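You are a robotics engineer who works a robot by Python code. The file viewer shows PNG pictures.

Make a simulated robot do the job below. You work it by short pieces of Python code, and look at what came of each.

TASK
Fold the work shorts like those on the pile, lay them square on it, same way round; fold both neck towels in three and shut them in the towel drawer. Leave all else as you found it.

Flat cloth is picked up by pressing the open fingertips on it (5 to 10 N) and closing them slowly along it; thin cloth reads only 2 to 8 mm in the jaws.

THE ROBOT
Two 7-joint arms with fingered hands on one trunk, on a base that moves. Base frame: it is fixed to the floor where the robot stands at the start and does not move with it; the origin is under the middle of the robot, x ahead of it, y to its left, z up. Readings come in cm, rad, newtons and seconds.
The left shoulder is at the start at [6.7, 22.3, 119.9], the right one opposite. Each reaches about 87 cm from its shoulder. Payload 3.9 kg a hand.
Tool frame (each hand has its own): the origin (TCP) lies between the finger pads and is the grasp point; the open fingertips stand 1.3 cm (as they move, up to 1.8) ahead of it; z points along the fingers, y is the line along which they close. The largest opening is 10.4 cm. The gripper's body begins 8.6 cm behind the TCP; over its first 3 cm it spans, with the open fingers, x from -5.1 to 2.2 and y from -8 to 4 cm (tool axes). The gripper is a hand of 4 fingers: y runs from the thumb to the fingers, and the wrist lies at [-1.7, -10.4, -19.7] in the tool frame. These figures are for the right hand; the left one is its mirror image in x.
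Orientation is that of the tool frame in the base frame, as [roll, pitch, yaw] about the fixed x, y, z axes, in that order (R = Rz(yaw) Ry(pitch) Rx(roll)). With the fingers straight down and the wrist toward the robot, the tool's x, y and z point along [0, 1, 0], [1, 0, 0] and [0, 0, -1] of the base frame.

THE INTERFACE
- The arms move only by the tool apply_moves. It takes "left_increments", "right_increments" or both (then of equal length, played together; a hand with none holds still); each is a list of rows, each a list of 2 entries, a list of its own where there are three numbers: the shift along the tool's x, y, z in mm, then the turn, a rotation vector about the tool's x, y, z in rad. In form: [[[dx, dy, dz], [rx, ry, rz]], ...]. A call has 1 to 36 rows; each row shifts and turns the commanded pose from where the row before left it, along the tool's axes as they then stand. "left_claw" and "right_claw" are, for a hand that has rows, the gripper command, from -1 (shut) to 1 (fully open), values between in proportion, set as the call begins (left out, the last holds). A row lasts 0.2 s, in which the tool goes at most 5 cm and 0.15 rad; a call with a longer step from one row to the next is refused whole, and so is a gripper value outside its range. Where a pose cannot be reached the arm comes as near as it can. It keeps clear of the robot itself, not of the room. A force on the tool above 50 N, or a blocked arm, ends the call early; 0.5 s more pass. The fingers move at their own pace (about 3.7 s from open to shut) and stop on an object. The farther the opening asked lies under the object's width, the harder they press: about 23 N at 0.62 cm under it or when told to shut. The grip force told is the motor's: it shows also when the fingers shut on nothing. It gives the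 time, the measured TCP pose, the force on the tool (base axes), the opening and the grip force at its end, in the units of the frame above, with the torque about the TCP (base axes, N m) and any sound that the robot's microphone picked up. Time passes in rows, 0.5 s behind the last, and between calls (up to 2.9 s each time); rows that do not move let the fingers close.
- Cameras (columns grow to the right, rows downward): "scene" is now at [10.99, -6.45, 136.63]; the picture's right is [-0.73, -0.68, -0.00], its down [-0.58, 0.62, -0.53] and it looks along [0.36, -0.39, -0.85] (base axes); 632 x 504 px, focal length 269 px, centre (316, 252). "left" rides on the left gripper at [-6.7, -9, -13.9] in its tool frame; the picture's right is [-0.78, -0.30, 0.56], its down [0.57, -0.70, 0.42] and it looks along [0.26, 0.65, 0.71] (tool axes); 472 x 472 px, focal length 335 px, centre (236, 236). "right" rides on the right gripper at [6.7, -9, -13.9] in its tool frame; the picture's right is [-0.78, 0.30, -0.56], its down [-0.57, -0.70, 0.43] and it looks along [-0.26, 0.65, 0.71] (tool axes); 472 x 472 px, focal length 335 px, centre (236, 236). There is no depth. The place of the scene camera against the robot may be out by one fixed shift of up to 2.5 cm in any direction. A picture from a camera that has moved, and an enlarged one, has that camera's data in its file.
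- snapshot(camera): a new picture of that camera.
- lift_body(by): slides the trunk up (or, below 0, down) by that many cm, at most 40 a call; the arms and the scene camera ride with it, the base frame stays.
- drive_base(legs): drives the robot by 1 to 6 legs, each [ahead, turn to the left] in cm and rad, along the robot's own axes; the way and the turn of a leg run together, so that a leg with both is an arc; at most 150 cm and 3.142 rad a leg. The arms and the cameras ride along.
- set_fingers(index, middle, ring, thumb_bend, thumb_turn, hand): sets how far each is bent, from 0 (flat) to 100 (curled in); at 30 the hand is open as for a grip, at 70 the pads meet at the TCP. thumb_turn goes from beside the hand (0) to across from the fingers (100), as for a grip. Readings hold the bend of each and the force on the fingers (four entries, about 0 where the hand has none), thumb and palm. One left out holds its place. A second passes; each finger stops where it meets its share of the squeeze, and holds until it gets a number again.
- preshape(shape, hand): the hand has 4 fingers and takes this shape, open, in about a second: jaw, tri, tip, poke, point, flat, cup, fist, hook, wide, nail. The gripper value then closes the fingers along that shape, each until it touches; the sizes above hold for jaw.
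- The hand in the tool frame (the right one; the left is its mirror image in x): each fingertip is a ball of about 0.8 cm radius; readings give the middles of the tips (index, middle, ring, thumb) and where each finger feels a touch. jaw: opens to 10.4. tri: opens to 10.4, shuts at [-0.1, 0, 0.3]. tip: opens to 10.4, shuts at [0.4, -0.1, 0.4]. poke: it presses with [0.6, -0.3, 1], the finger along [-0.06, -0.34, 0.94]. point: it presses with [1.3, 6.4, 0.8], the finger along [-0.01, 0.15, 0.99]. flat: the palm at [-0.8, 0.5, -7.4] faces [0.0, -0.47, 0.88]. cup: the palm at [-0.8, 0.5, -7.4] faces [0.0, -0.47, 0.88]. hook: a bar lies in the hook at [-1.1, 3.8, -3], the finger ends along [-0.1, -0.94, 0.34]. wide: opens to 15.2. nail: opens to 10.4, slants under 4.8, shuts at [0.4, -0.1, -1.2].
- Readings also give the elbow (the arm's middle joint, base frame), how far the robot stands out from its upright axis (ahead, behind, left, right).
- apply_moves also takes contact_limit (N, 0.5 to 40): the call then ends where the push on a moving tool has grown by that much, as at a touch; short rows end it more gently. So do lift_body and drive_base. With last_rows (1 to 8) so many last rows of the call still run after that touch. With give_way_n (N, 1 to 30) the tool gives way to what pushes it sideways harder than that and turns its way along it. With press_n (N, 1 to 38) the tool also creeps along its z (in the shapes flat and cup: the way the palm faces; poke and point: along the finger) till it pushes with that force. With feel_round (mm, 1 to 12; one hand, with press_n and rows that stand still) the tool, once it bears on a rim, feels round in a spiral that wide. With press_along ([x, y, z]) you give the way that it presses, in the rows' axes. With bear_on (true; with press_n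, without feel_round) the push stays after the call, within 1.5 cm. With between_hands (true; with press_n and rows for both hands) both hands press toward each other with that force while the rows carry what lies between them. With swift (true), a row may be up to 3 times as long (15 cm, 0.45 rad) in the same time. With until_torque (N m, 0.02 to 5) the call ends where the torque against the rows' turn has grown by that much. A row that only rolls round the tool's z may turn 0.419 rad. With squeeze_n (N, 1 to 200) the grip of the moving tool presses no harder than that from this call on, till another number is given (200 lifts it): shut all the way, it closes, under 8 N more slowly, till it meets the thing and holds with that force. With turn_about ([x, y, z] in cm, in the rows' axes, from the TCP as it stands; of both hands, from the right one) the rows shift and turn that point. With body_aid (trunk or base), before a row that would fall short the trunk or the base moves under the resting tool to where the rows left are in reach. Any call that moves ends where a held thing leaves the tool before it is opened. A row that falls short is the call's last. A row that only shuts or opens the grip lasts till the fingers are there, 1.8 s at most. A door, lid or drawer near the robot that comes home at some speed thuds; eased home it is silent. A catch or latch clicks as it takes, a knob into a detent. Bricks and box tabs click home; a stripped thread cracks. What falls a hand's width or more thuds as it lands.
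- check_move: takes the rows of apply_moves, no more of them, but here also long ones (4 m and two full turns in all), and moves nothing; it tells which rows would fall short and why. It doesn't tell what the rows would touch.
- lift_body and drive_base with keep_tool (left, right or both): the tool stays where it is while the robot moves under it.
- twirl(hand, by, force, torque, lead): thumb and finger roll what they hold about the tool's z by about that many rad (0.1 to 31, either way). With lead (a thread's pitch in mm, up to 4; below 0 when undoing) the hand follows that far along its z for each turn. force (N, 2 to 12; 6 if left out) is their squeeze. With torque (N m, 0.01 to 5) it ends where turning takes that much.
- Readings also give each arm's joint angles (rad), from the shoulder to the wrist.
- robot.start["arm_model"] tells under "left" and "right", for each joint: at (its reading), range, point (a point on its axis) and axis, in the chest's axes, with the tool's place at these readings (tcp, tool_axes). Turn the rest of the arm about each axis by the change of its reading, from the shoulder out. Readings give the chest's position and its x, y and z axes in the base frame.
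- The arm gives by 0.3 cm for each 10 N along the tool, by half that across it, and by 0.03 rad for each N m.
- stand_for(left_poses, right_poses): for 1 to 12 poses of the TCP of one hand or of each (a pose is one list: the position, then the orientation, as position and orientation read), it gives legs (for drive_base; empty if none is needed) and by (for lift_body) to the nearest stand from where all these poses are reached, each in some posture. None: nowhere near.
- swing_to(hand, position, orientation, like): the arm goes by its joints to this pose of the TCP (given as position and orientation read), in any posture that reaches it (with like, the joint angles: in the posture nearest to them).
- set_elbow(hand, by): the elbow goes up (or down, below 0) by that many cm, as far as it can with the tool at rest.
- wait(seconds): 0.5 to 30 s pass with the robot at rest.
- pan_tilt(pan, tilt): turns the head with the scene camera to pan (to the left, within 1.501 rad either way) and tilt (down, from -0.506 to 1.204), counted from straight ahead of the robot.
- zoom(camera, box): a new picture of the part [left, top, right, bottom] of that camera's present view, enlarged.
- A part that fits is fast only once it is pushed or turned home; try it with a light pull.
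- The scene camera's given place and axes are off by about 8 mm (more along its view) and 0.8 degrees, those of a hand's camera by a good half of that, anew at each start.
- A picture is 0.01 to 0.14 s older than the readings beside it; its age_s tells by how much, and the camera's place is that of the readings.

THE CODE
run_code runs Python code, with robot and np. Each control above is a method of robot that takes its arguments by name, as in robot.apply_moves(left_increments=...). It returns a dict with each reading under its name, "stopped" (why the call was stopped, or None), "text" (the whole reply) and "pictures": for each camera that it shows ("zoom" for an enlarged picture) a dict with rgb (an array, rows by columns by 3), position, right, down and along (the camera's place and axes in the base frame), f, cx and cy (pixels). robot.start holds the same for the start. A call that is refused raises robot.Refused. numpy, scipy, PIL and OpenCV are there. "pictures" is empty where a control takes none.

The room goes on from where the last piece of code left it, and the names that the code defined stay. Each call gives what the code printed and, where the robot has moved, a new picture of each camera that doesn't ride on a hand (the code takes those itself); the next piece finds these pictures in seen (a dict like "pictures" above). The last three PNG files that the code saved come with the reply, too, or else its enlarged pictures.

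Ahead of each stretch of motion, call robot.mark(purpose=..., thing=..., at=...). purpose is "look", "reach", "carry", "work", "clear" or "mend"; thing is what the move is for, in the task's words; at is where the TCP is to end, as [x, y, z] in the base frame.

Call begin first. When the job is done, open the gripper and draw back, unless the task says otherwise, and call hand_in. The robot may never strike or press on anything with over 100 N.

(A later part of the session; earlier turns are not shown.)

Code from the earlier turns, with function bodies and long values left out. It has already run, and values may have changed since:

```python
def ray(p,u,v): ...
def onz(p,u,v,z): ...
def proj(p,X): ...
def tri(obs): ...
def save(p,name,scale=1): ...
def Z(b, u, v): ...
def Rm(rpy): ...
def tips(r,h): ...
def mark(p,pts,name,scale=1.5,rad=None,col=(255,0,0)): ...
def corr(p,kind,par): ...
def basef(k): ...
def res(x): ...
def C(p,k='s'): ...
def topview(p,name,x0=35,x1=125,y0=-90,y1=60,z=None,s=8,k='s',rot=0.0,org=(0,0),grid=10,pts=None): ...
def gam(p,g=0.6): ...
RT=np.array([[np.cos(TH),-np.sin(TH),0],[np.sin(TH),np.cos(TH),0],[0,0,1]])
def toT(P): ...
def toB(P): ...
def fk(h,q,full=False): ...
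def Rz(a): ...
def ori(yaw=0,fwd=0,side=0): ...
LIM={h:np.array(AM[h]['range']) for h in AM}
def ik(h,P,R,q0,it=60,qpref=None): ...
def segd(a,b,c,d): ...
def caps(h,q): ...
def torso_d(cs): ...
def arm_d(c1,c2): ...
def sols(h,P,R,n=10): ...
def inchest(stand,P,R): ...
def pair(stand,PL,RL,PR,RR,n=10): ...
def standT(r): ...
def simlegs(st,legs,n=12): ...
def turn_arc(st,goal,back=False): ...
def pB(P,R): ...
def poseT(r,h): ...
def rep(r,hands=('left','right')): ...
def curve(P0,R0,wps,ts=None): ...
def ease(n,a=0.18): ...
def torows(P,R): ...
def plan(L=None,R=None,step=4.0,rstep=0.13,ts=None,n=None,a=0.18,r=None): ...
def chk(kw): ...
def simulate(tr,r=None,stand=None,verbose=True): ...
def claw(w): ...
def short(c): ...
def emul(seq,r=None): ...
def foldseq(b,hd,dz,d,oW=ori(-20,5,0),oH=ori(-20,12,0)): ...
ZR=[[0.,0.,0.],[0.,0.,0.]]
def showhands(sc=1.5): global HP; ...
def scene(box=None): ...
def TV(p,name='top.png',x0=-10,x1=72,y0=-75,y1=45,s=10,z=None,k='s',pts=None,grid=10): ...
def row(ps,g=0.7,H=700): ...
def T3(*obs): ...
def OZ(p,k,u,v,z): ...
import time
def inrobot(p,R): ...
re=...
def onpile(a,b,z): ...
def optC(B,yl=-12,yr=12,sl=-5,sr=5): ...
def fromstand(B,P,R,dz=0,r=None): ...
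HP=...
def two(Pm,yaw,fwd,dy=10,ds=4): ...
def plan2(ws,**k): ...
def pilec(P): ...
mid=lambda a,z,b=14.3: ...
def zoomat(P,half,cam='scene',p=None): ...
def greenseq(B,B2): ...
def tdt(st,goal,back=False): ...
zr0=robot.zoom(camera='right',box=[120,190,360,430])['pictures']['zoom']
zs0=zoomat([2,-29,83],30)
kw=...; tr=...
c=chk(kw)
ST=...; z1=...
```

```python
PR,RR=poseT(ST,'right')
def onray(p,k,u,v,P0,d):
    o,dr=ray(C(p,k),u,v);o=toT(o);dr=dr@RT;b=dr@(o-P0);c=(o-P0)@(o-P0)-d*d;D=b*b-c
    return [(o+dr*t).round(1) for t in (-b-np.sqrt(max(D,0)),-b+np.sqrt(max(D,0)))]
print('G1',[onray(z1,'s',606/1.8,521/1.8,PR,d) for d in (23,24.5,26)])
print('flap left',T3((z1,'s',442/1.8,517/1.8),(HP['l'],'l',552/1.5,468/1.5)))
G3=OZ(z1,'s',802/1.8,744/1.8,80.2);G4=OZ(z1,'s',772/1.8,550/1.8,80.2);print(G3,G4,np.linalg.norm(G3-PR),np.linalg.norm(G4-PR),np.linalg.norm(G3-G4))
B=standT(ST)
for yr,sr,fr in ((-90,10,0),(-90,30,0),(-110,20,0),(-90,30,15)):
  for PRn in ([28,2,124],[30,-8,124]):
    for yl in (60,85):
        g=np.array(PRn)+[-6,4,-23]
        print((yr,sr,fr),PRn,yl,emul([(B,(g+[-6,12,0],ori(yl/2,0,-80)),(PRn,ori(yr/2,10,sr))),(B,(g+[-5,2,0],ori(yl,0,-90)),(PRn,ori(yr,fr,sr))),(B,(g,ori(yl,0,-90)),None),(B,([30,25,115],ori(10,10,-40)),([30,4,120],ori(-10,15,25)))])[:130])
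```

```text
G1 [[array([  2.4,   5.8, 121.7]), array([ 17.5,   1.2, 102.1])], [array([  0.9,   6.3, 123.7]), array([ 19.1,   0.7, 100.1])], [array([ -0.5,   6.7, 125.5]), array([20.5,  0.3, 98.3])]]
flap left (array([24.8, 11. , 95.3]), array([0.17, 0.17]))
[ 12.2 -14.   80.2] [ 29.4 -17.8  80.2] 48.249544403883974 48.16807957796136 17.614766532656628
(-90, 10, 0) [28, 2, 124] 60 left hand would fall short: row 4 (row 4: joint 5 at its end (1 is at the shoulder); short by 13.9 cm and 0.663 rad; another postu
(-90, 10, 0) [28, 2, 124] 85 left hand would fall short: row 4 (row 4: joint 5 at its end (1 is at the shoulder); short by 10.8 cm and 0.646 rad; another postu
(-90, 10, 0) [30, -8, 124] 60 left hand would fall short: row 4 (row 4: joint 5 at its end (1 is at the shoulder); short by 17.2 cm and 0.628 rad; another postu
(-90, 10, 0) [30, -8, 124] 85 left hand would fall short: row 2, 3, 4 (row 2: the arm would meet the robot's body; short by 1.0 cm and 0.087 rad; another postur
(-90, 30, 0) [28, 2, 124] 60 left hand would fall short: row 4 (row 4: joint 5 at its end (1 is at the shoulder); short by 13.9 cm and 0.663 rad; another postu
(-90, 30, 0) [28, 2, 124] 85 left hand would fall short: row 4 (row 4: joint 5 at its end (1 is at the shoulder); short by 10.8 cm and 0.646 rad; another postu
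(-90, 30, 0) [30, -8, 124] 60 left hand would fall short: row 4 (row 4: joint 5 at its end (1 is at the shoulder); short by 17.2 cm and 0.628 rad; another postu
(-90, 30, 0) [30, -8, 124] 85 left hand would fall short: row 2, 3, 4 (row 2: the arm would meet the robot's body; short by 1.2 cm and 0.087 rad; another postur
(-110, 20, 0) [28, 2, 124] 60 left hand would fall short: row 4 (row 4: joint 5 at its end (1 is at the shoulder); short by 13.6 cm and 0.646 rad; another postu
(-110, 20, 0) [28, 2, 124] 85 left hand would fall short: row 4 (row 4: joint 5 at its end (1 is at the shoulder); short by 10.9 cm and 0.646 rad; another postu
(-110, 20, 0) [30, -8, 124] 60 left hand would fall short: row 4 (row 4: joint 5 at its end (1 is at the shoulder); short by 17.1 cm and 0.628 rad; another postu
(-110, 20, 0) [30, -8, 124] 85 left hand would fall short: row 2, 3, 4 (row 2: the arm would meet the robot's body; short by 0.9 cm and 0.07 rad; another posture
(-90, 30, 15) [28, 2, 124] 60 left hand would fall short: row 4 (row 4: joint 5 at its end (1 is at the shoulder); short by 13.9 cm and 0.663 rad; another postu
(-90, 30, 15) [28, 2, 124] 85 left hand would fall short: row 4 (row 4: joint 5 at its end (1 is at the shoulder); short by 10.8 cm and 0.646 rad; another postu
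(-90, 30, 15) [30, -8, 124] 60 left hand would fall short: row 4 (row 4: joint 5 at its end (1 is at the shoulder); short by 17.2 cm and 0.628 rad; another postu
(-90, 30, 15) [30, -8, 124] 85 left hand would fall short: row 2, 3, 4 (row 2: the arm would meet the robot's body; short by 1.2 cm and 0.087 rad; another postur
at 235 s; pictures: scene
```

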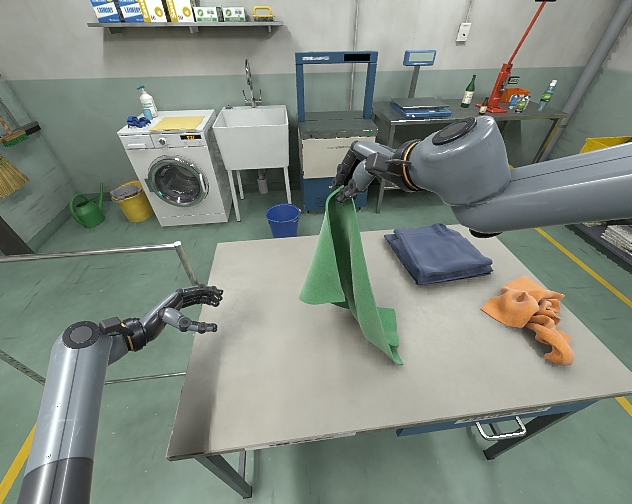

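```python
for PRn in ([28,2,124],[30,4,126]):
  for yl in (40,60,75):
    g=np.array(PRn)+[-6,5,-23]
    s=emul([(B,(g+[-3,14,0],ori(yl/2,0,-80)),(PRn,ori(-50,10,20))),(B,(g+[-5,2,0],ori(yl,0,-90)),(PRn,ori(-100,0,20))),(B,(g,ori(yl,0,-90)),None),(B,(g+[4,10,2],ori(yl/2,0,-85)),(np.array(PRn)-[0,0,4],ori(-60,5,20))),(B,(g+[7,19,6],ori(0,0,-65)),([30,3,116],ori(-20,10,20))),(B,([32,29,112],ori(0,15,-25)),([32,5,112],ori(0,15,25)))])
    print(PRn,yl,s[:200])
for yl in (0,40,60,80):
    S=sols('left',*inchest(B,[22,7,101],ori(yl,0,-90)),10)
    print(yl,[ (q.round(1).tolist()) for q in S[:5]])
```

```text
[28, 2, 124] 40 left hand would fall short: row 6 (row 6: joint 3, 5 at its end (1 is at the shoulder); short by 0.4 cm and 0.052 rad; another posture of the arm reac | right hand would fall short: row 1, 2, 3, 4, 5,
[28, 2, 124] 60 left hand would fall short: row 6 (row 6: joint 3, 5 at its end (1 is at the shoulder); short by 0.4 cm and 0.052 rad; another posture of the arm reac | right hand would fall short: row 1, 2, 3, 4, 5,
[28, 2, 124] 75 left hand would fall short: row 6 (row 6: joint 3, 5 at its end (1 is at the shoulder); short by 0.4 cm and 0.052 rad; another posture of the arm reac | right hand would fall short: row 1, 2, 3, 4, 5,
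[30, 4, 126] 40 right hand would fall short: row 1, 2, 3, 4, 5, 6 (row 1: joint 1, 2 at its end (1 is at the shoulder); short by 3.1 cm and 0.506 rad; another posture
[30, 4, 126] 60 right hand would fall short: row 1, 2, 3, 4, 5, 6 (row 1: joint 1, 2 at its end (1 is at the shoulder); short by 3.1 cm and 0.506 rad; another posture
[30, 4, 126] 75 right hand would fall short: row 1, 2, 3, 4, 5, 6 (row 1: joint 1, 2 at its end (1 is at the shoulder); short by 3.1 cm and 0.506 rad; another posture
0 [[0.0, -0.3, 0.0, 1.7, 1.1, -1.0, 0.2], [0.0, -0.3, -0.0, 1.8, 1.2, -0.9, 0.2], [0.0, -0.3, 0.0, 1.7, 1.1, -1.0, 0.2], [0.2, 0.5, -0.6, 1.8, 1.8, -0.2, 0.4], [0.0, -0.3, 0.0, 1.7, 1.1, -1.0, 0.2]]
40 [[0.7, 0.6, -1.5, 1.6, -1.0, -1.1, -2.6], [0.2, 0.4, -0.9, 1.6, -1.4, -0.7, -2.8], [0.2, 0.4, -1.0, 1.6, -1.4, -0.8, -2.8], [-0.2, -0.0, -0.4, 1.9, 2.4, 0.2, -0.9], [0.4, 0.6, -1.2, 1.6, -1.2, -1.0, -2.7]]
60 [[0.9, 0.4, -1.5, 1.8, 2.5, 1.7, 0.2], [-0.3, -0.3, -0.6, 1.8, 1.4, 0.6, -0.3]]
80 [[0.5, 0.1, -1.2, 1.2, -1.1, -1.7, -2.9], [0.1, -0.3, -0.7, 1.2, -1.8, -1.2, -2.9]]
at 235 s; pictures: scene
```

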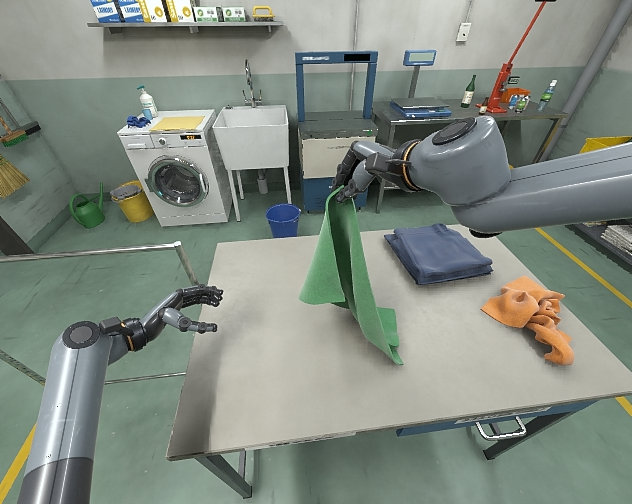

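```python
def brief(s):
    return ' | '.join(re.sub(r'\(1 is at the shoulder\)','',x)[:95] for x in s.split(' | '))
PL,RL=poseT(ST,'left')
for tz in (129.6,136,142):
  B2=np.r_[B[:3],tz]
  for PRn in ([30,4,116],[30,4,122]):
   for yr in (-70,-100):
    yl=60
    g=np.array(PRn)+[-6,5,-23]
    s=emul([(B2,(PL,RL),(PR,RR)),(B2,(g+[-3,14,0],ori(yl/2,0,-80)),(PRn,ori(yr/2,10,20))),(B2,(g+[-5,2,0],ori(yl,0,-90)),(PRn,ori(yr,0,20))),(B2,(g,ori(yl,0,-90)),None),(B2,(g+[4,10,2],ori(yl/2,0,-85)),(np.array(PRn)-[0,0,2],ori(-50,5,20))),(B2,(g+[7,19,8],ori(0,0,-65)),([30,3,116],ori(-20,10,20))),(B2,([32,29,114],ori(0,15,-25)),([32,5,114],ori(0,15,25))),(B2,([45,34,132],ori(0,35,-25)),([45,10,132],ori(0,35,25)))])
    print(tz,PRn,yr,brief(s))
```

```text
129.6 [30, 4, 116] -70 right hand would fall short: row 2, 3, 4, 5, 6, 7, 8 (row 2: joint 1, 2 at its end ; short by 5
129.6 [30, 4, 116] -100 left hand would fall short: row 7, 8 (row 7: joint 3, 5 at its end ; short by 1.0 cm and 0.052  | right hand would fall short: row 2, 3, 4, 5, 6, 7, 8 (row 2: joint 1, 2 at its end ; short by 5
129.6 [30, 4, 122] -70 left hand would fall short: row 7, 8 (row 7: joint 3, 5 at its end ; short by 0.6 cm and 0.07 r | right hand would fall short: row 2, 3, 4, 5, 6, 7, 8 (row 2: joint 1, 2 at its end ; short by 2
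129.6 [30, 4, 122] -100 left hand would fall short: row 7, 8 (row 7: joint 3, 5 at its end ; short by 0.6 cm and 0.07 r | right hand would fall short: row 2, 3, 4, 5, 6, 7, 8 (row 2: joint 1, 2 at its end ; short by 3
136 [30, 4, 116] -70 left hand would fall short: row 3, 4, 5 (row 3: the arm would meet the robot's body; short by 8 | right hand would fall short: row 2, 3, 4, 5, 6, 7, 8 (row 2: joint 1, 2 at its end ; short by 6
136 [30, 4, 116] -100 left hand would fall short: row 3, 4, 5 (row 3: the arm would meet the robot's body; short by 7 | right hand would fall short: row 2, 3, 4, 5, 6, 7, 8 (row 2: joint 1, 2 at its end ; short by 7
136 [30, 4, 122] -70 right hand would fall short: row 2, 3, 4, 5, 6, 7, 8 (row 2: joint 1, 2 at its end ; short by 3
136 [30, 4, 122] -100 right hand would fall short: row 2, 3, 4, 5, 6, 7, 8 (row 2: joint 1, 2 at its end ; short by 4
142 [30, 4, 116] -70 left hand would fall short: row 3, 4, 5 (row 3: the arm would meet the robot's body; short by 6 | right hand would fall short: row 2, 3, 4, 5, 6, 7, 8 (row 2: joint 1, 2 at its end ; short by 9
142 [30, 4, 116] -100 left hand would fall short: row 3, 4, 5 (row 3: the arm would meet the robot's body; short by 8 | right hand would fall short: row 2, 3, 4, 5, 6, 7, 8 (row 2: joint 1, 2 at its end ; short by 9
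142 [30, 4, 122] -70 left hand would fall short: row 3, 4, 5 (row 3: the arm would meet the robot's body; short by 7 | right hand would fall short: row 2, 3, 4, 5, 6, 7, 8 (row 2: joint 1, 2 at its end ; short by 5
142 [30, 4, 122] -100 left hand would fall short: row 3, 4, 5 (row 3: the arm would meet the robot's body; short by 7 | right hand would fall short: row 2, 3, 4, 5, 6, 7, 8 (row 2: joint 1, 2 at its end ; short by 5
at 235 s; pictures: scene
```

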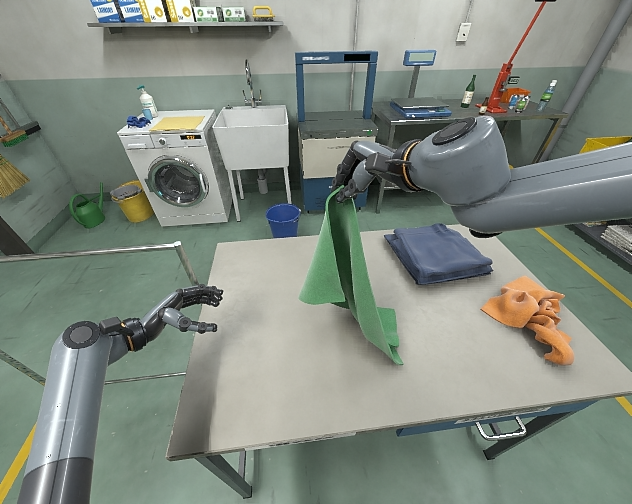

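```python
q0=np.array(ST['right_joint angles']);c0=np.array([B[0],B[1],B[3]]);Rb=Rz(np.radians(B[2]))
def jpath(h,qa,qb,n=15):
    o=[fk(h,qa+(qb-qa)*t) for t in np.linspace(0,1,n)];return np.array([Rb@p+c0 for p,R in o]),[Rb@R for p,R in o]
res_=[]
for PRn in ([30,4,123],[30,-4,123],[34,0,123]):
  for yr,fr,sr in ((-90,0,20),(-70,10,25),(-100,10,35),(-90,25,20)):
    for q in sols('right',*inchest(B,PRn,ori(yr,fr,sr)),14):
        if q[1]>1.45: continue
        Pp,Rp=jpath('right',q0,q);line=np.linspace(Pp[0],Pp[-1],len(Pp))
        mar=np.minimum(q-LIM['right'][:,0],LIM['right'][:,1]-q).min()
        res_.append((np.linalg.norm(Pp-line,axis=1).max(),(Pp[:,2].min()).round(0),mar.round(2),PRn,(yr,fr,sr),q.round(2).tolist()))
res_.sort(key=lambda x:x[0])
for x in res_[:14]: print(x)
print(len(res_))
```

```text
(np.float64(27.680946958204157), np.float64(105.0), np.float64(0.04), [34, 0, 123], (-100, 10, 35), [2.32, 0.26, -2.52, 1.02, -1.16, 1.45, -0.53])
(np.float64(28.2140220568433), np.float64(117.0), np.float64(0.15), [34, 0, 123], (-90, 0, 20), [1.8, 0.62, -1.41, 1.01, -2.0, 1.86, -0.85])
(np.float64(28.37402769934838), np.float64(116.0), np.float64(0.21), [34, 0, 123], (-90, 0, 20), [1.88, 0.62, -1.56, 1.0, -1.86, 1.8, -0.83])
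(np.float64(28.727955534762952), np.float64(114.0), np.float64(0.43), [34, 0, 123], (-90, 0, 20), [2.12, 0.55, -2.06, 0.99, -1.42, 1.57, -0.82])
(np.float64(36.783902614728795), np.float64(122.0), np.float64(0.11), [30, -4, 123], (-70, 10, 25), [1.49, 0.95, -1.29, 1.92, 0.83, -1.9, 2.46])
(np.float64(38.431164497435425), np.float64(120.0), np.float64(0.29), [30, 4, 123], (-70, 10, 25), [1.94, 0.77, -1.72, 1.81, 1.19, -1.72, 2.69])
(np.float64(38.45683501134774), np.float64(120.0), np.float64(0.29), [30, 4, 123], (-70, 10, 25), [1.94, 0.77, -1.71, 1.81, 1.18, -1.72, 2.69])
(np.float64(40.75870880502193), np.float64(101.0), np.float64(0.04), [30, 4, 123], (-90, 25, 20), [2.45, 0.0, -2.53, 1.31, 2.15, -1.51, 2.61])
(np.float64(42.46977770301605), np.float64(114.0), np.float64(0.31), [34, 0, 123], (-90, 0, 20), [2.12, 0.6, -1.98, 1.4, 1.68, -1.59, 2.7])
(np.float64(42.58288099947997), np.float64(117.0), np.float64(0.17), [30, 4, 123], (-90, 0, 20), [2.08, 0.62, -1.82, 1.53, 1.63, -1.72, 2.83])
(np.float64(44.12464860096167), np.float64(118.0), np.float64(0.13), [30, 4, 123], (-90, 0, 20), [1.9, 0.64, -1.59, 1.53, 1.45, -1.88, 2.82])
(np.float64(45.24837750562303), np.float64(116.0), np.float64(0.17), [34, 0, 123], (-90, 0, 20), [1.84, 0.66, -1.59, 1.4, 1.36, -1.84, 2.68])
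(np.float64(45.69665322169799), np.float64(109.0), np.float64(0.04), [30, 4, 123], (-90, 25, 20), [2.06, 0.36, -1.94, 1.36, 1.5, -1.96, 2.73])
(np.float64(50.43048723653106), np.float64(123.0), np.float64(0.06), [30, -4, 123], (-90, 25, 20), [0.94, -0.27, -0.01, 1.56, 1.74, 1.95, -2.03])
99
at 235 s; pictures: none, as the robot has not moved
```

```python
def best(h,Bs,P,R,n=8):
    out=None
    for q in sols(h,*inchest(Bs,P,R),n):
        if q[1]>1.45: continue
        m=np.minimum(q-LIM[h][:,0],LIM[h][:,1]-q).min();td=torso_d(caps(h,q))
        sc=min(m*30,td)
        if out is None or sc>out[0]: out=(round(sc,1),q.round(2))
    return out
t=time.time()
for tz in (130,140):
  Bs=np.r_[B[:3],tz]
  for P2 in ([20,0,116],[28,0,116],[28,8,116],[34,0,116],[22,-10,116]):
    rs=[(y,s_,best('right',Bs,P2,ori(y,0,s_))) for y,s_ in ((-80,20),(-100,20),(-120,20),(-100,45))]
    g=np.array(P2)+[-3,6,-22]
    ls=[(y,best('left',Bs,g,ori(y,0,-90))) for y in (45,60,75)]
    print(tz,P2,[(y,s_,b_ and b_[0]) for y,s_,b_ in rs],[(y,b_ and b_[0]) for y,b_ in ls])
print(time.time()-t)
```

```text
130 [20, 0, 116] [(-80, 20, np.float64(11.2)), (-100, 20, None), (-120, 20, np.float64(1.3)), (-100, 45, np.float64(0.5))] [(45, np.float64(7.1)), (60, np.float64(5.9)), (75, np.float64(5.7))]
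130 [28, 0, 116] [(-80, 20, np.float64(1.9)), (-100, 20, None), (-120, 20, np.float64(1.2)), (-100, 45, np.float64(3.8))] [(45, np.float64(16.8)), (60, np.float64(10.0)), (75, np.float64(8.1))]
130 [28, 8, 116] [(-80, 20, np.float64(8.2)), (-100, 20, None), (-120, 20, None), (-100, 45, np.float64(7.7))] [(45, np.float64(15.8)), (60, np.float64(-5.4)), (75, np.float64(-6.0))]
130 [34, 0, 116] [(-80, 20, np.float64(9.5)), (-100, 20, np.float64(3.1)), (-120, 20, np.float64(2.7)), (-100, 45, np.float64(5.4))] [(45, np.float64(8.6)), (60, np.float64(13.7)), (75, np.float64(6.2))]
130 [22, -10, 116] [(-80, 20, np.float64(6.6)), (-100, 20, None), (-120, 20, np.float64(2.6)), (-100, 45, np.float64(1.7))] [(45, np.float64(8.7)), (60, np.float64(7.9)), (75, np.float64(1.9))]
140 [20, 0, 116] [(-80, 20, np.float64(-1.0)), (-100, 20, np.float64(6.2)), (-120, 20, np.float64(5.7)), (-100, 45, np.float64(-4.4))] [(45, np.float64(4.4)), (60, np.float64(7.0)), (75, np.float64(3.6))]
140 [28, 0, 116] [(-80, 20, np.float64(4.1)), (-100, 20, np.float64(1.5)), (-120, 20, np.float64(2.6)), (-100, 45, np.float64(3.4))] [(45, np.float64(6.7)), (60, np.float64(7.2)), (75, None)]
140 [28, 8, 116] [(-80, 20, np.float64(14.6)), (-100, 20, np.float64(11.2)), (-120, 20, np.float64(8.1)), (-100, 45, np.float64(11.6))] [(45, np.float64(10.5)), (60, np.float64(11.1)), (75, np.float64(7.8))]
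140 [34, 0, 116] [(-80, 20, np.float64(9.2)), (-100, 20, np.float64(3.7)), (-120, 20, np.float64(3.5)), (-100, 45, np.float64(7.6))] [(45, np.float64(4.6)), (60, None), (75, None)]
140 [22, -10, 116] [(-80, 20, np.float64(1.6)), (-100, 20, np.float64(1.7)), (-120, 20, None), (-100, 45, np.float64(8.9))] [(45, np.float64(2.0)), (60, None), (75, None)]
3.9164392948150635
at 235 s; pictures: none, as the robot has not moved
```

```python
ok=[]
for ex,eo in (([14,-16,124],ori(0,20,25)),([12,-20,112],ori(0,10,15)),([10,-22,104],ori(0,5,10)),([16,-18,112],ori(-15,0,10)),([18,-22,120],ori(-30,0,20)),([20,-25,116],ori(-40,0,10)),([15,-12,110],ori(0,12,14))):
    B2=np.r_[B[:3],140]
    seq=[(B,None,(ex,eo)),(B2,None,([28,6,118],ori(-50,0,20))),(B2,None,([28,8,118],ori(-85,0,20))),(B2,None,([28,8,118],ori(-115,0,20))),(B2,None,([28,8,118],ori(-50,0,20))),(B2,None,([32,6,118],ori(0,15,25)))]
    print(ex,brief(emul(seq)))
pole=c0+Rb@(np.array([7,-22.3,0])+29.1*np.array([0,-.955,.295]));wr=Rb@fk('right',q0,True)[2][5]+c0;print(pole,wr,np.linalg.norm(pole-wr))
```

```text
[14, -16, 124] right hand would fall short: row 4, 5 (row 4: joint 6, 7 at its end ; short by 0.2 cm and 0.332
[12, -20, 112] right hand would fall short: row 4, 5 (row 4: joint 6, 7 at its end ; short by 0.2 cm and 0.332
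[10, -22, 104] right hand would fall short: row 4, 5 (row 4: joint 6, 7 at its end ; short by 0.2 cm and 0.332
[16, -18, 112] right hand would fall short: row 2, 3, 4, 5, 6 (row 2: joint 1, 2 at its end ; short by 12.0 cm
[18, -22, 120] right hand would fall short: row 2, 3, 4, 5, 6 (row 2: joint 1, 2 at its end ; short by 12.1 cm
[20, -25, 116] right hand would fall short: row 2, 3, 4, 5, 6 (row 2: joint 1, 2 at its end ; short by 14.6 cm
[15, -12, 110] right hand would fall short: row 2, 3, 4, 5, 6 (row 2: joint 1, 2 at its end ; short by 10.5 cm
[-28.272 -38.139 138.154] [  9.034  -7.614 135.835] 48.258658588745284
at 235 s; pictures: scene
```

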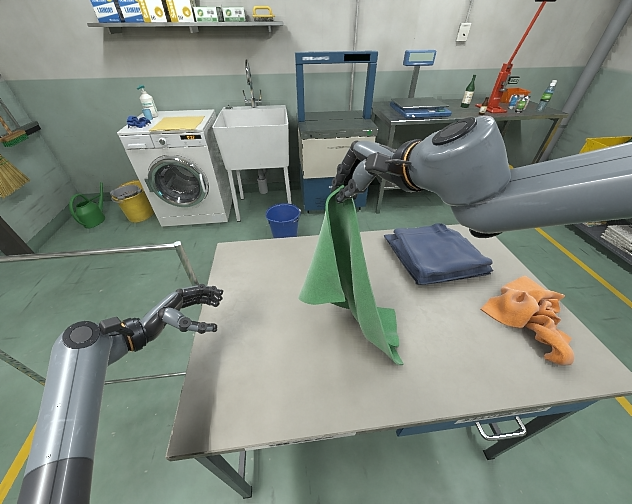

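```python
robot.mark(purpose='work',thing='green neck towel',at=list(map(float,toB([28,8,124]))))
ST=robot.lift_body(by=16);rep(ST)
B=standT(ST);dz=B[3]-140
ex=[14,-16,124+B[3]-129.6]
kw,tr=plan(R=[(ex,ori(0,20,25))],step=3.2)
kw2,tr2=plan(R=[(ex,ori(0,20,25)),([28,6,118+dz],ori(-50,0,20)),([28,8,118+dz],ori(-88,0,20))],
   L=[([19,32,112],ori(8,0,-75)),([15,27,104],ori(30,0,-85)),([13,20,102],ori(55,0,-90))],ts=[0,.3,.76,1],step=3.4,rstep=0.13,a=0.12)
print(len(kw2['left_increments']));c=chk(kw2);log,q=simulate(tr2)
```

```text
t 237.1 stopped: None stand [-34.144  12.098  -1.232 145.55 ]
  left P [ 22.05  29.96 113.95] z [-0.   -0.94 -0.34] y [ 1. -0.  0.] F [-0.2 -0.9  0.3] w 6.98 gf 0.1 ff [0.1, 0.0, 0.1, 0.0, 0.0, 0.0]
      q [0.028, 0.229, 0.209, 1.789, 1.34, -1.154, 0.244] elbow [-22.8  41.3 117.6]
  right P [ 25.13   2.32 139.73] z [ 0.33  0.42 -0.84] y [0.93 0.   0.37] F [-0.2  0.4 -0.8] w 0.0 gf 22.8 ff [0.1, 0.0, 0.1, 0.1, 0.0, 0.1]
      q [-0.75, 2.461, 0.679, 2.105, 0.319, -0.332, 2.407] elbow [-15.8 -29.1 163.7]
32
check: left hand would fall short: row 28, 32 (row 28: the arm would meet the robot's body; short by 0.7 cm and 0.035 rad; another posture of the arm reaches the last pose; with body_aid the robot looks for a place from which the rows are in reach)
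right hand would fall short: row 19, 20, 21, 22, 23, 24, 25, 26, 27, 28, 29, 30 (row 19: joint 1, 2 at its end (1 is at the shoulder); short by 0.4 cm and 0.0 rad; another posture of the arm reaches the last pose; with body_aid the robot looks for a place from which the rows are in reach)
left fingertips at the last pose, as now bent (base frame): [[70.0, 20.7, 103.1], [70.0, 20.8, 100.9], [69.7, 21.1, 98.7], [64.0, 14.5, 102.1]]
right fingertips at the last pose, as now bent (base frame): [[80.6, 3.1, 123.5], [79.0, 3.4, 122.7], [77.3, 4.1, 122.6], [80.1, 4.7, 123.2]]
ik err 24.47 arm-arm 28.3 torso L,R -6.0 18.6 {'left': array([-0.563, -0.36 ,  0.017,  1.627,  2.507, -0.512, -1.268]), 'right': array([-1.112,  2.526,  1.189,  2.14 ,  1.387, -1.255,  2.703])}
at 237 s; pictures: scene
```

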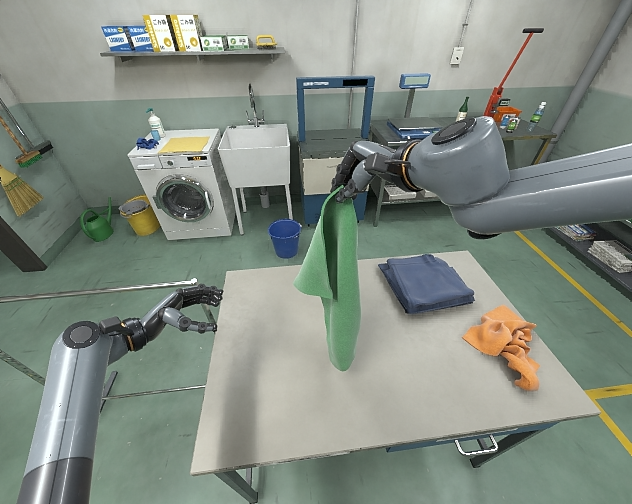

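```python
q0=np.array(ST['right_joint angles']);c0=np.array([B[0],B[1],B[3]]);Rb=Rz(np.radians(B[2]))
res_=[];t=time.time()
for PRn in ([14,-16,125],[20,-12,124],[24,-4,124],[26,2,124],[20,-12,132],[18,-8,120]):
  for yr,fr,sr in ((0,10,20),(-30,5,20),(-55,0,20)):
    p,R=inchest(B,PRn,ori(yr,fr,sr))
    for pref in ([-.5,1.1,0,2.1,.3,-.8,2],[0,1.1,-.3,2.1,.3,-1,2],[.4,1,-.6,2,.3,-1.2,2],[0,.6,-.3,2.1,.3,-1.4,1.6]):
        q,e=ik('right',p,R,pref,40)
        if e>0.2 or q[1]>1.35: continue
        Pp,Rp=jpath('right',q0,q);line=np.linspace(Pp[0],Pp[-1],len(Pp))
        dev=max(np.linalg.norm(line-x,axis=1).min() for x in Pp)
        mar=np.minimum(q-LIM['right'][:,0],LIM['right'][:,1]-q).min()
        res_.append((round(dev,1),float(Pp[:,2].min().round(0)),float(mar.round(2)),PRn,(yr,fr,sr),q.round(2).tolist()))
res_.sort(key=lambda x:x[0])
for x in res_[:16]: print(x)
```

```text
(np.float64(17.0), 132.0, 0.11, [20, -12, 132], (-30, 5, 20), [0.43, 1.33, -0.41, 2.4, 0.71, -1.39, 1.66])
(np.float64(17.0), 132.0, 0.11, [20, -12, 132], (-30, 5, 20), [0.43, 1.33, -0.41, 2.4, 0.71, -1.39, 1.66])
(np.float64(19.1), 132.0, 0.19, [20, -12, 132], (0, 10, 20), [0.19, 0.96, -0.02, 2.32, 0.91, -1.27, 0.81])
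(np.float64(19.7), 124.0, 0.16, [20, -12, 124], (-30, 5, 20), [0.34, 1.3, -0.59, 2.35, 0.47, -1.24, 1.74])
(np.float64(20.0), 124.0, 0.16, [20, -12, 124], (-30, 5, 20), [0.31, 1.27, -0.56, 2.35, 0.46, -1.26, 1.71])
(np.float64(20.2), 124.0, 0.16, [20, -12, 124], (-30, 5, 20), [0.29, 1.24, -0.54, 2.35, 0.45, -1.27, 1.69])
(np.float64(21.0), 132.0, 0.15, [20, -12, 132], (-55, 0, 20), [0.72, 1.25, -0.67, 2.36, 0.74, -1.76, 2.11])
(np.float64(21.2), 124.0, 0.23, [20, -12, 124], (0, 10, 20), [0.05, 0.98, -0.15, 2.28, 0.76, -1.04, 0.81])
(np.float64(22.0), 132.0, 0.16, [20, -12, 132], (-30, 5, 20), [0.33, 0.81, -0.22, 2.36, 0.45, -1.68, 1.31])
(np.float64(22.2), 132.0, 0.15, [20, -12, 132], (-55, 0, 20), [0.63, 1.11, -0.55, 2.34, 0.63, -1.86, 2.01])
(np.float64(22.5), 132.0, 0.13, [20, -12, 132], (-55, 0, 20), [0.61, 1.07, -0.53, 2.34, 0.6, -1.88, 1.98])
(np.float64(22.7), 125.0, 0.06, [14, -16, 125], (-55, 0, 20), [0.09, 0.75, -0.29, 2.45, 0.15, -1.84, 1.64])
(np.float64(23.1), 120.0, 0.2, [18, -8, 120], (0, 10, 20), [0.01, 0.93, -0.31, 2.32, 0.55, -0.99, 0.91])
(np.float64(23.6), 120.0, 0.15, [18, -8, 120], (-30, 5, 20), [0.31, 1.15, -0.72, 2.36, 0.26, -1.32, 1.79])
(np.float64(23.7), 120.0, 0.15, [18, -8, 120], (-30, 5, 20), [0.31, 1.14, -0.71, 2.36, 0.26, -1.32, 1.78])
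(np.float64(23.9), 120.0, 0.15, [18, -8, 120], (-30, 5, 20), [0.29, 1.11, -0.69, 2.36, 0.25, -1.33, 1.75])
at 237 s; pictures: none, as the robot has not moved
```

```python
robot.mark(purpose='work',thing='green neck towel',at=list(map(float,toB([20,-12,133]))))
tp=pB([20,-12,133],ori(-30,5,20))
try:
    ST=robot.swing_to(hand='right',position=tp[:3],orientation=tp[3:],like=[0.43,1.33,-0.41,2.4,0.71,-1.39,1.66]);rep(ST)
except robot.Refused as e: print('refused',e)
for yr in (-88,-80):
    kw2,tr2=plan(R=[([25,0,128],ori(-58,0,20)),([28,8,124],ori(yr,0,20))],L=[([19,30,108],ori(25,0,-80)),([15,22,102],ori(50,0,-90))],ts=[0,.5,1],step=2.2,rstep=0.09,a=0.2)
    print(len(kw2['left_increments']));c=chk(kw2);log,q=simulate(tr2)
```

```text
t 241.6 stopped: None stand [-34.194  12.091  -1.221 145.59 ]
  left P [ 21.98  30.   114.03] z [-0.   -0.94 -0.34] y [ 1. -0.  0.] F [-0.3 -0.7  0.6] w 6.98 gf 0.0 ff [0.0, 0.0, 0.0, 0.0, 0.0, 0.0]
      q [0.028, 0.229, 0.209, 1.789, 1.34, -1.155, 0.244] elbow [-22.8  41.2 117.7]
  right P [ 20.09 -12.03 133.01] z [ 0.24  0.26 -0.94] y [ 0.86 -0.49  0.09] F [-0.2  0.1 -0.8] w 0.0 gf 22.4 ff [0.0, 0.0, 0.1, 0.1, 0.0, 0.1]
      q [0.438, 1.314, -0.38, 2.4, 0.735, -1.41, 1.641] elbow [-18.  -37.4 139.9]
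16
check: left hand would fall short: row 15 (row 15: the arm would meet the robot's body; short by 0.5 cm and 0.017 rad; another posture of the arm reaches the last pose; with body_aid the robot looks for a place from which the rows are in reach)
left fingertips at the last pose, as now bent (base frame): [[72.5, 22.1, 103.1], [72.6, 22.1, 100.9], [72.3, 22.4, 98.7], [66.0, 16.4, 102.0]]
right fingertips at the last pose, as now bent (base frame): [[80.7, 3.3, 123.8], [79.1, 3.4, 123.0], [77.3, 4.1, 122.8], [80.1, 4.6, 123.5]]
ik err 0.03 arm-arm 28.0 torso L,R -6.0 20.8 {'left': array([-0.482, -0.351,  0.097,  1.667,  2.179, -0.501, -0.928]), 'right': array([ 1.442,  0.458, -1.409,  1.533,  1.023, -1.963,  2.929])}
16
check: left hand would fall short: row 15 (row 15: the arm would meet the robot's body; short by 0.5 cm and 0.017 rad; another posture of the arm reaches the last pose; with body_aid the robot looks for a place from which the rows are in reach)
left fingertips at the last pose, as now bent (base frame): [[72.5, 22.1, 103.1], [72.6, 22.1, 100.9], [72.3, 22.4, 98.7], [66.0, 16.4, 102.0]]
right fingertips at the last pose, as now bent (base frame): [[80.8, 3.4, 123.8], [79.1, 3.3, 123.0], [77.3, 3.8, 122.8], [80.0, 4.6, 123.5]]
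ik err 0.02 arm-arm 28.2 torso L,R -6.0 20.8 {'left': array([-0.482, -0.351,  0.097,  1.667,  2.179, -0.501, -0.928]), 'right': array([ 1.34 ,  0.489, -1.325,  1.609,  0.856, -1.963,  2.778])}
at 242 s; pictures: scene
```

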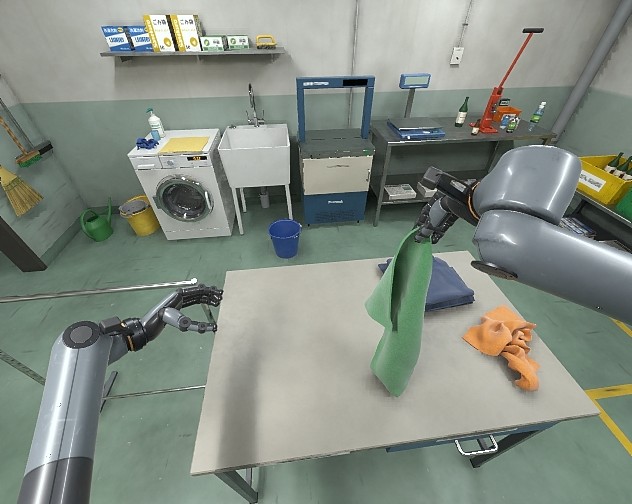

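```python
for zz in (128,126,124):
    kw2,tr2=plan(R=[([25,-1,(133+zz)/2],ori(-58,0,20)),([29,7,zz],ori(-88,0,20))],L=[([21,29,110],ori(15,0,-78)),([20,26,zz-22],ori(35,0,-88))],ts=[0,.5,1],step=1.8,rstep=0.07,a=0.3)
    c=robot.check_move(**kw2);print(zz,short(c))
    if 'every row is in reach' in c['text']: break
if 'every row is in reach' in c['text']:
    robot.mark(purpose='work',thing='green neck towel',at=list(map(float,toB([29,7,zz]))))
    ST=robot.apply_moves(**kw2);rep(ST)
    ST=robot.pan_tilt(pan=0.0,tilt=0.85)
    showhands()
    z1=zoomat([27,9,104],105);save(z1,'a.png',1.8)
```

```text
128 every row is in reach
t 249.6 stopped: None stand [-34.198  12.12   -1.232 145.54 ]
  left P [ 20.04  26.02 106.02] z [ 0.57 -0.82 -0.03] y [0.82 0.57 0.  ] F [-0.2 -0.8  0.4] w 6.98 gf 0.1 ff [0.0, 0.0, 0.0, 0.0, 0.1, 0.0]
      q [-0.305, 0.079, -0.033, 1.772, 1.836, -0.34, -0.227] elbow [-32.9  36.4 117.2]
  right P [ 29.03   6.98 127.91] z [ 0.34  0.01 -0.94] y [ 0.03 -1.    0.01] F [-0.   0.3 -0.6] w 0.0 gf 22.6 ff [0.0, 0.0, 0.1, 0.0, 0.0, 0.0]
      q [1.477, 0.489, -1.351, 1.529, 1.031, -2.009, 2.868] elbow [  3.2 -13.6 146.1]
  > left joints allow a turn about the tool's z of: [2.793, 0.0]
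  > right joints allow a turn about the tool's z of: [0.175, -2.793]
at 251 s; pictures: scene, hands.png, a.png
```

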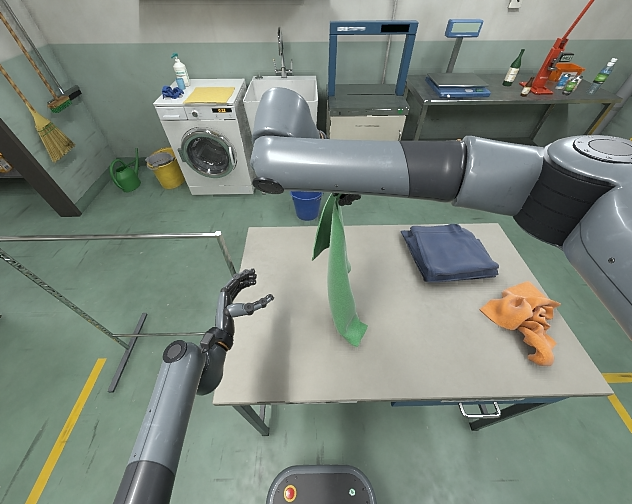

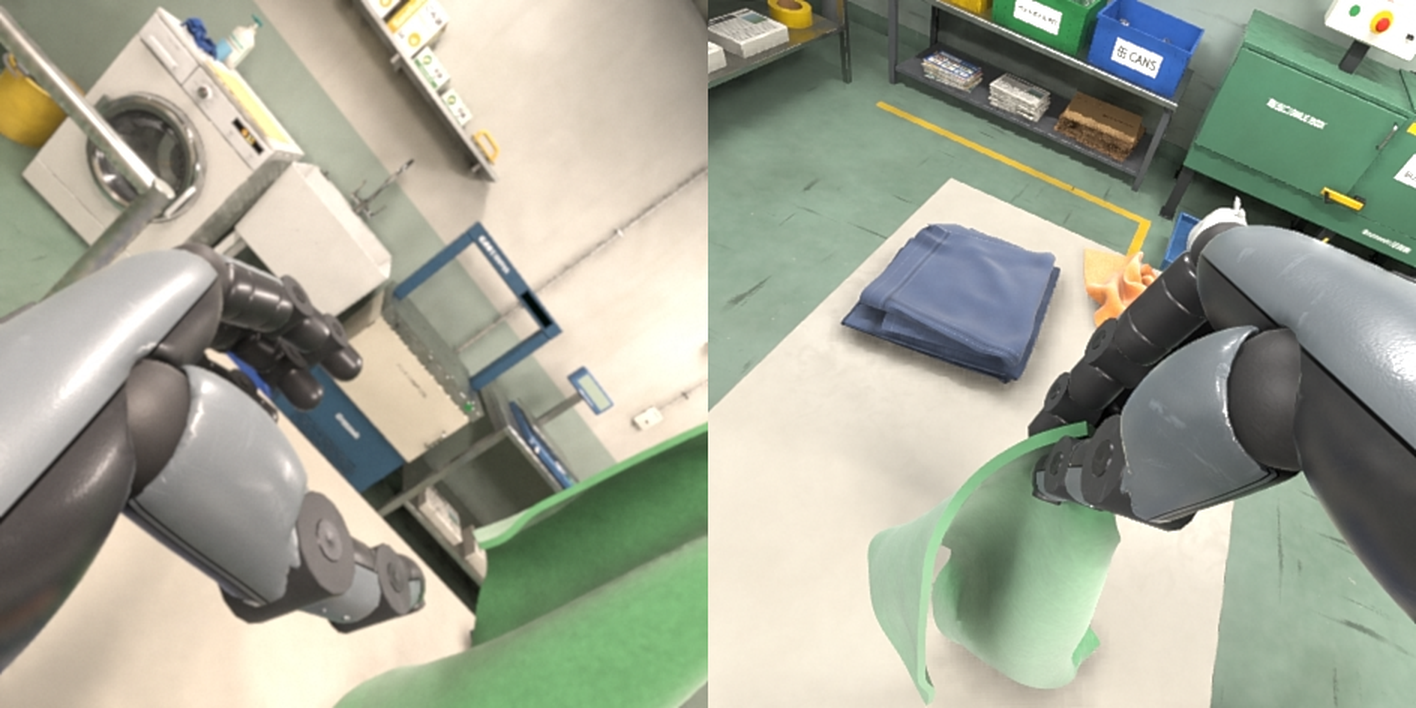

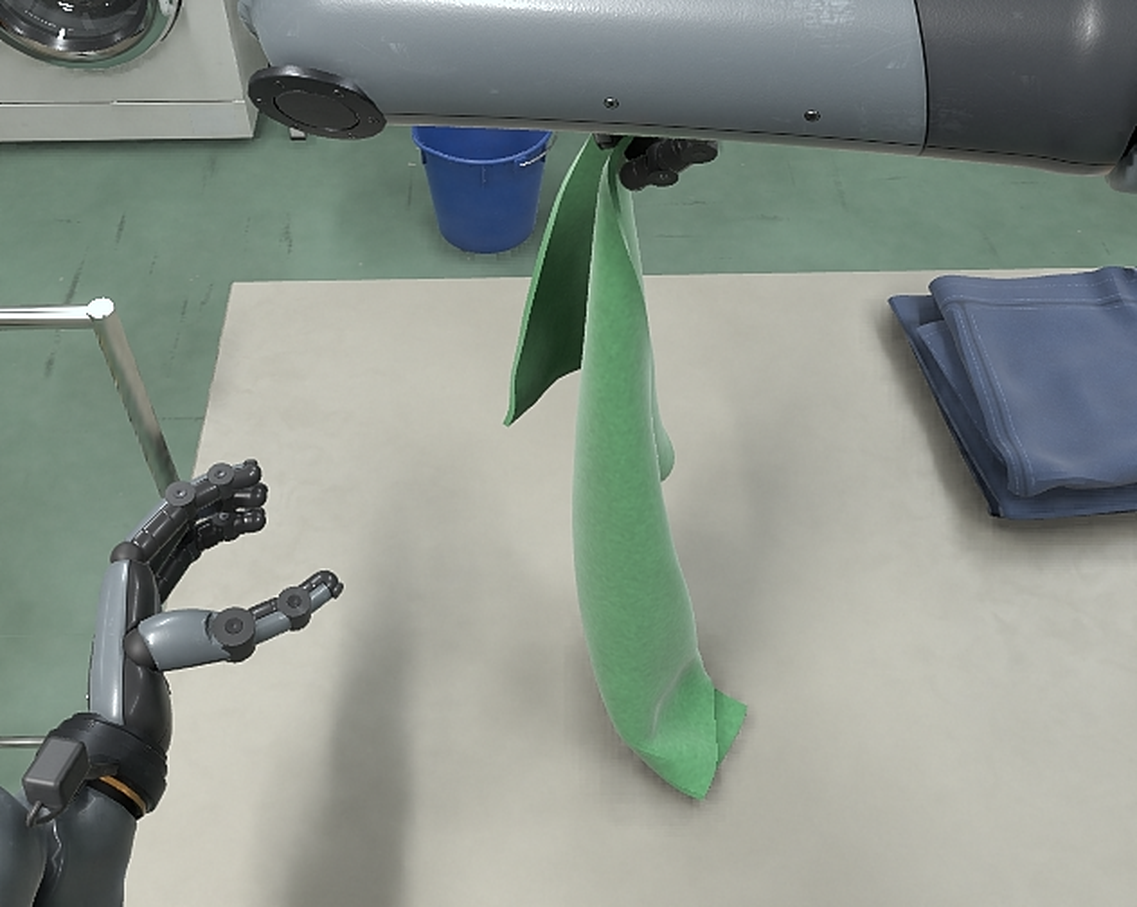

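```python
zl=robot.zoom(camera='left',box=[272,260,472,460])['pictures']['zoom'];zr=robot.zoom(camera='right',box=[60,292,240,472])['pictures']['zoom'];z2=zoomat([31,13,107],32)
save(row([zl,zr,z2],0.9,620),'a.png')
G1,e=T3((z1,'s',508/1.8,425/1.8),(HP['l'],'l',479/1.5,531/1.5),(HP['r'],'r',220/1.5,700/1.5));print(G1,e,np.linalg.norm(G1-poseT(ST,'right')[0]))
```

```text
[ 29.6  13.2 104.2] [0.2  0.38 0.26] 24.516572370513522
at 251 s; pictures: none, as the robot has not moved
```

View /workdir/runs/start0/a.png

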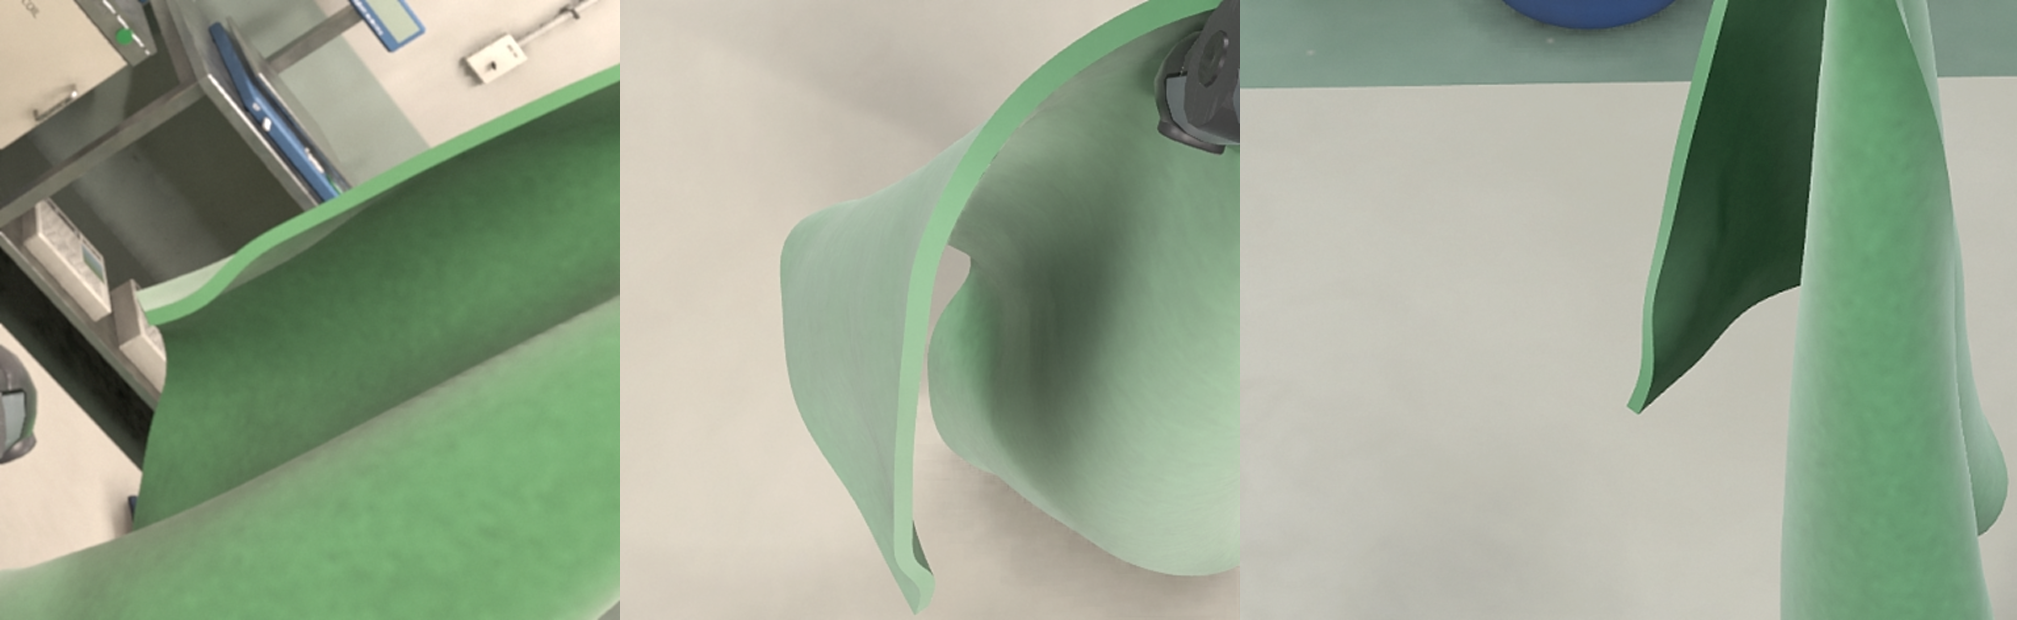

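```python
rep(ST)
showhands()
p=robot.snapshot(camera='scene')['pictures']['scene']
from PIL import Image
Image.fromarray(p['rgb']).resize((1264,1008),Image.LANCZOS).save('scene_now.png')
```

```text
t 250.8 stopped: None stand [-34.196  12.11   -1.232 145.54 ]
  left P [ 20.05  26.01 106.04] z [ 0.57 -0.82 -0.03] y [0.82 0.57 0.  ] F [-0.4 -0.9  0.5] w 6.98 gf 0.0 ff [0.0, 0.0, 0.0, 0.0, 0.0, 0.1]
      q [-0.304, 0.08, -0.035, 1.772, 1.834, -0.34, -0.225] elbow [-32.9  36.4 117.2]
  right P [ 29.02   6.95 127.9 ] z [ 0.34  0.01 -0.94] y [ 0.03 -1.    0.01] F [ 0.   0.  -0.5] w 0.0 gf 23.1 ff [0.0, 0.0, 0.0, 0.1, 0.0, 0.0]
      q [1.475, 0.489, -1.351, 1.529, 1.03, -2.009, 2.866] elbow [  3.2 -13.6 146.1]
at 251 s; pictures: hands.png, scene_now.png
```

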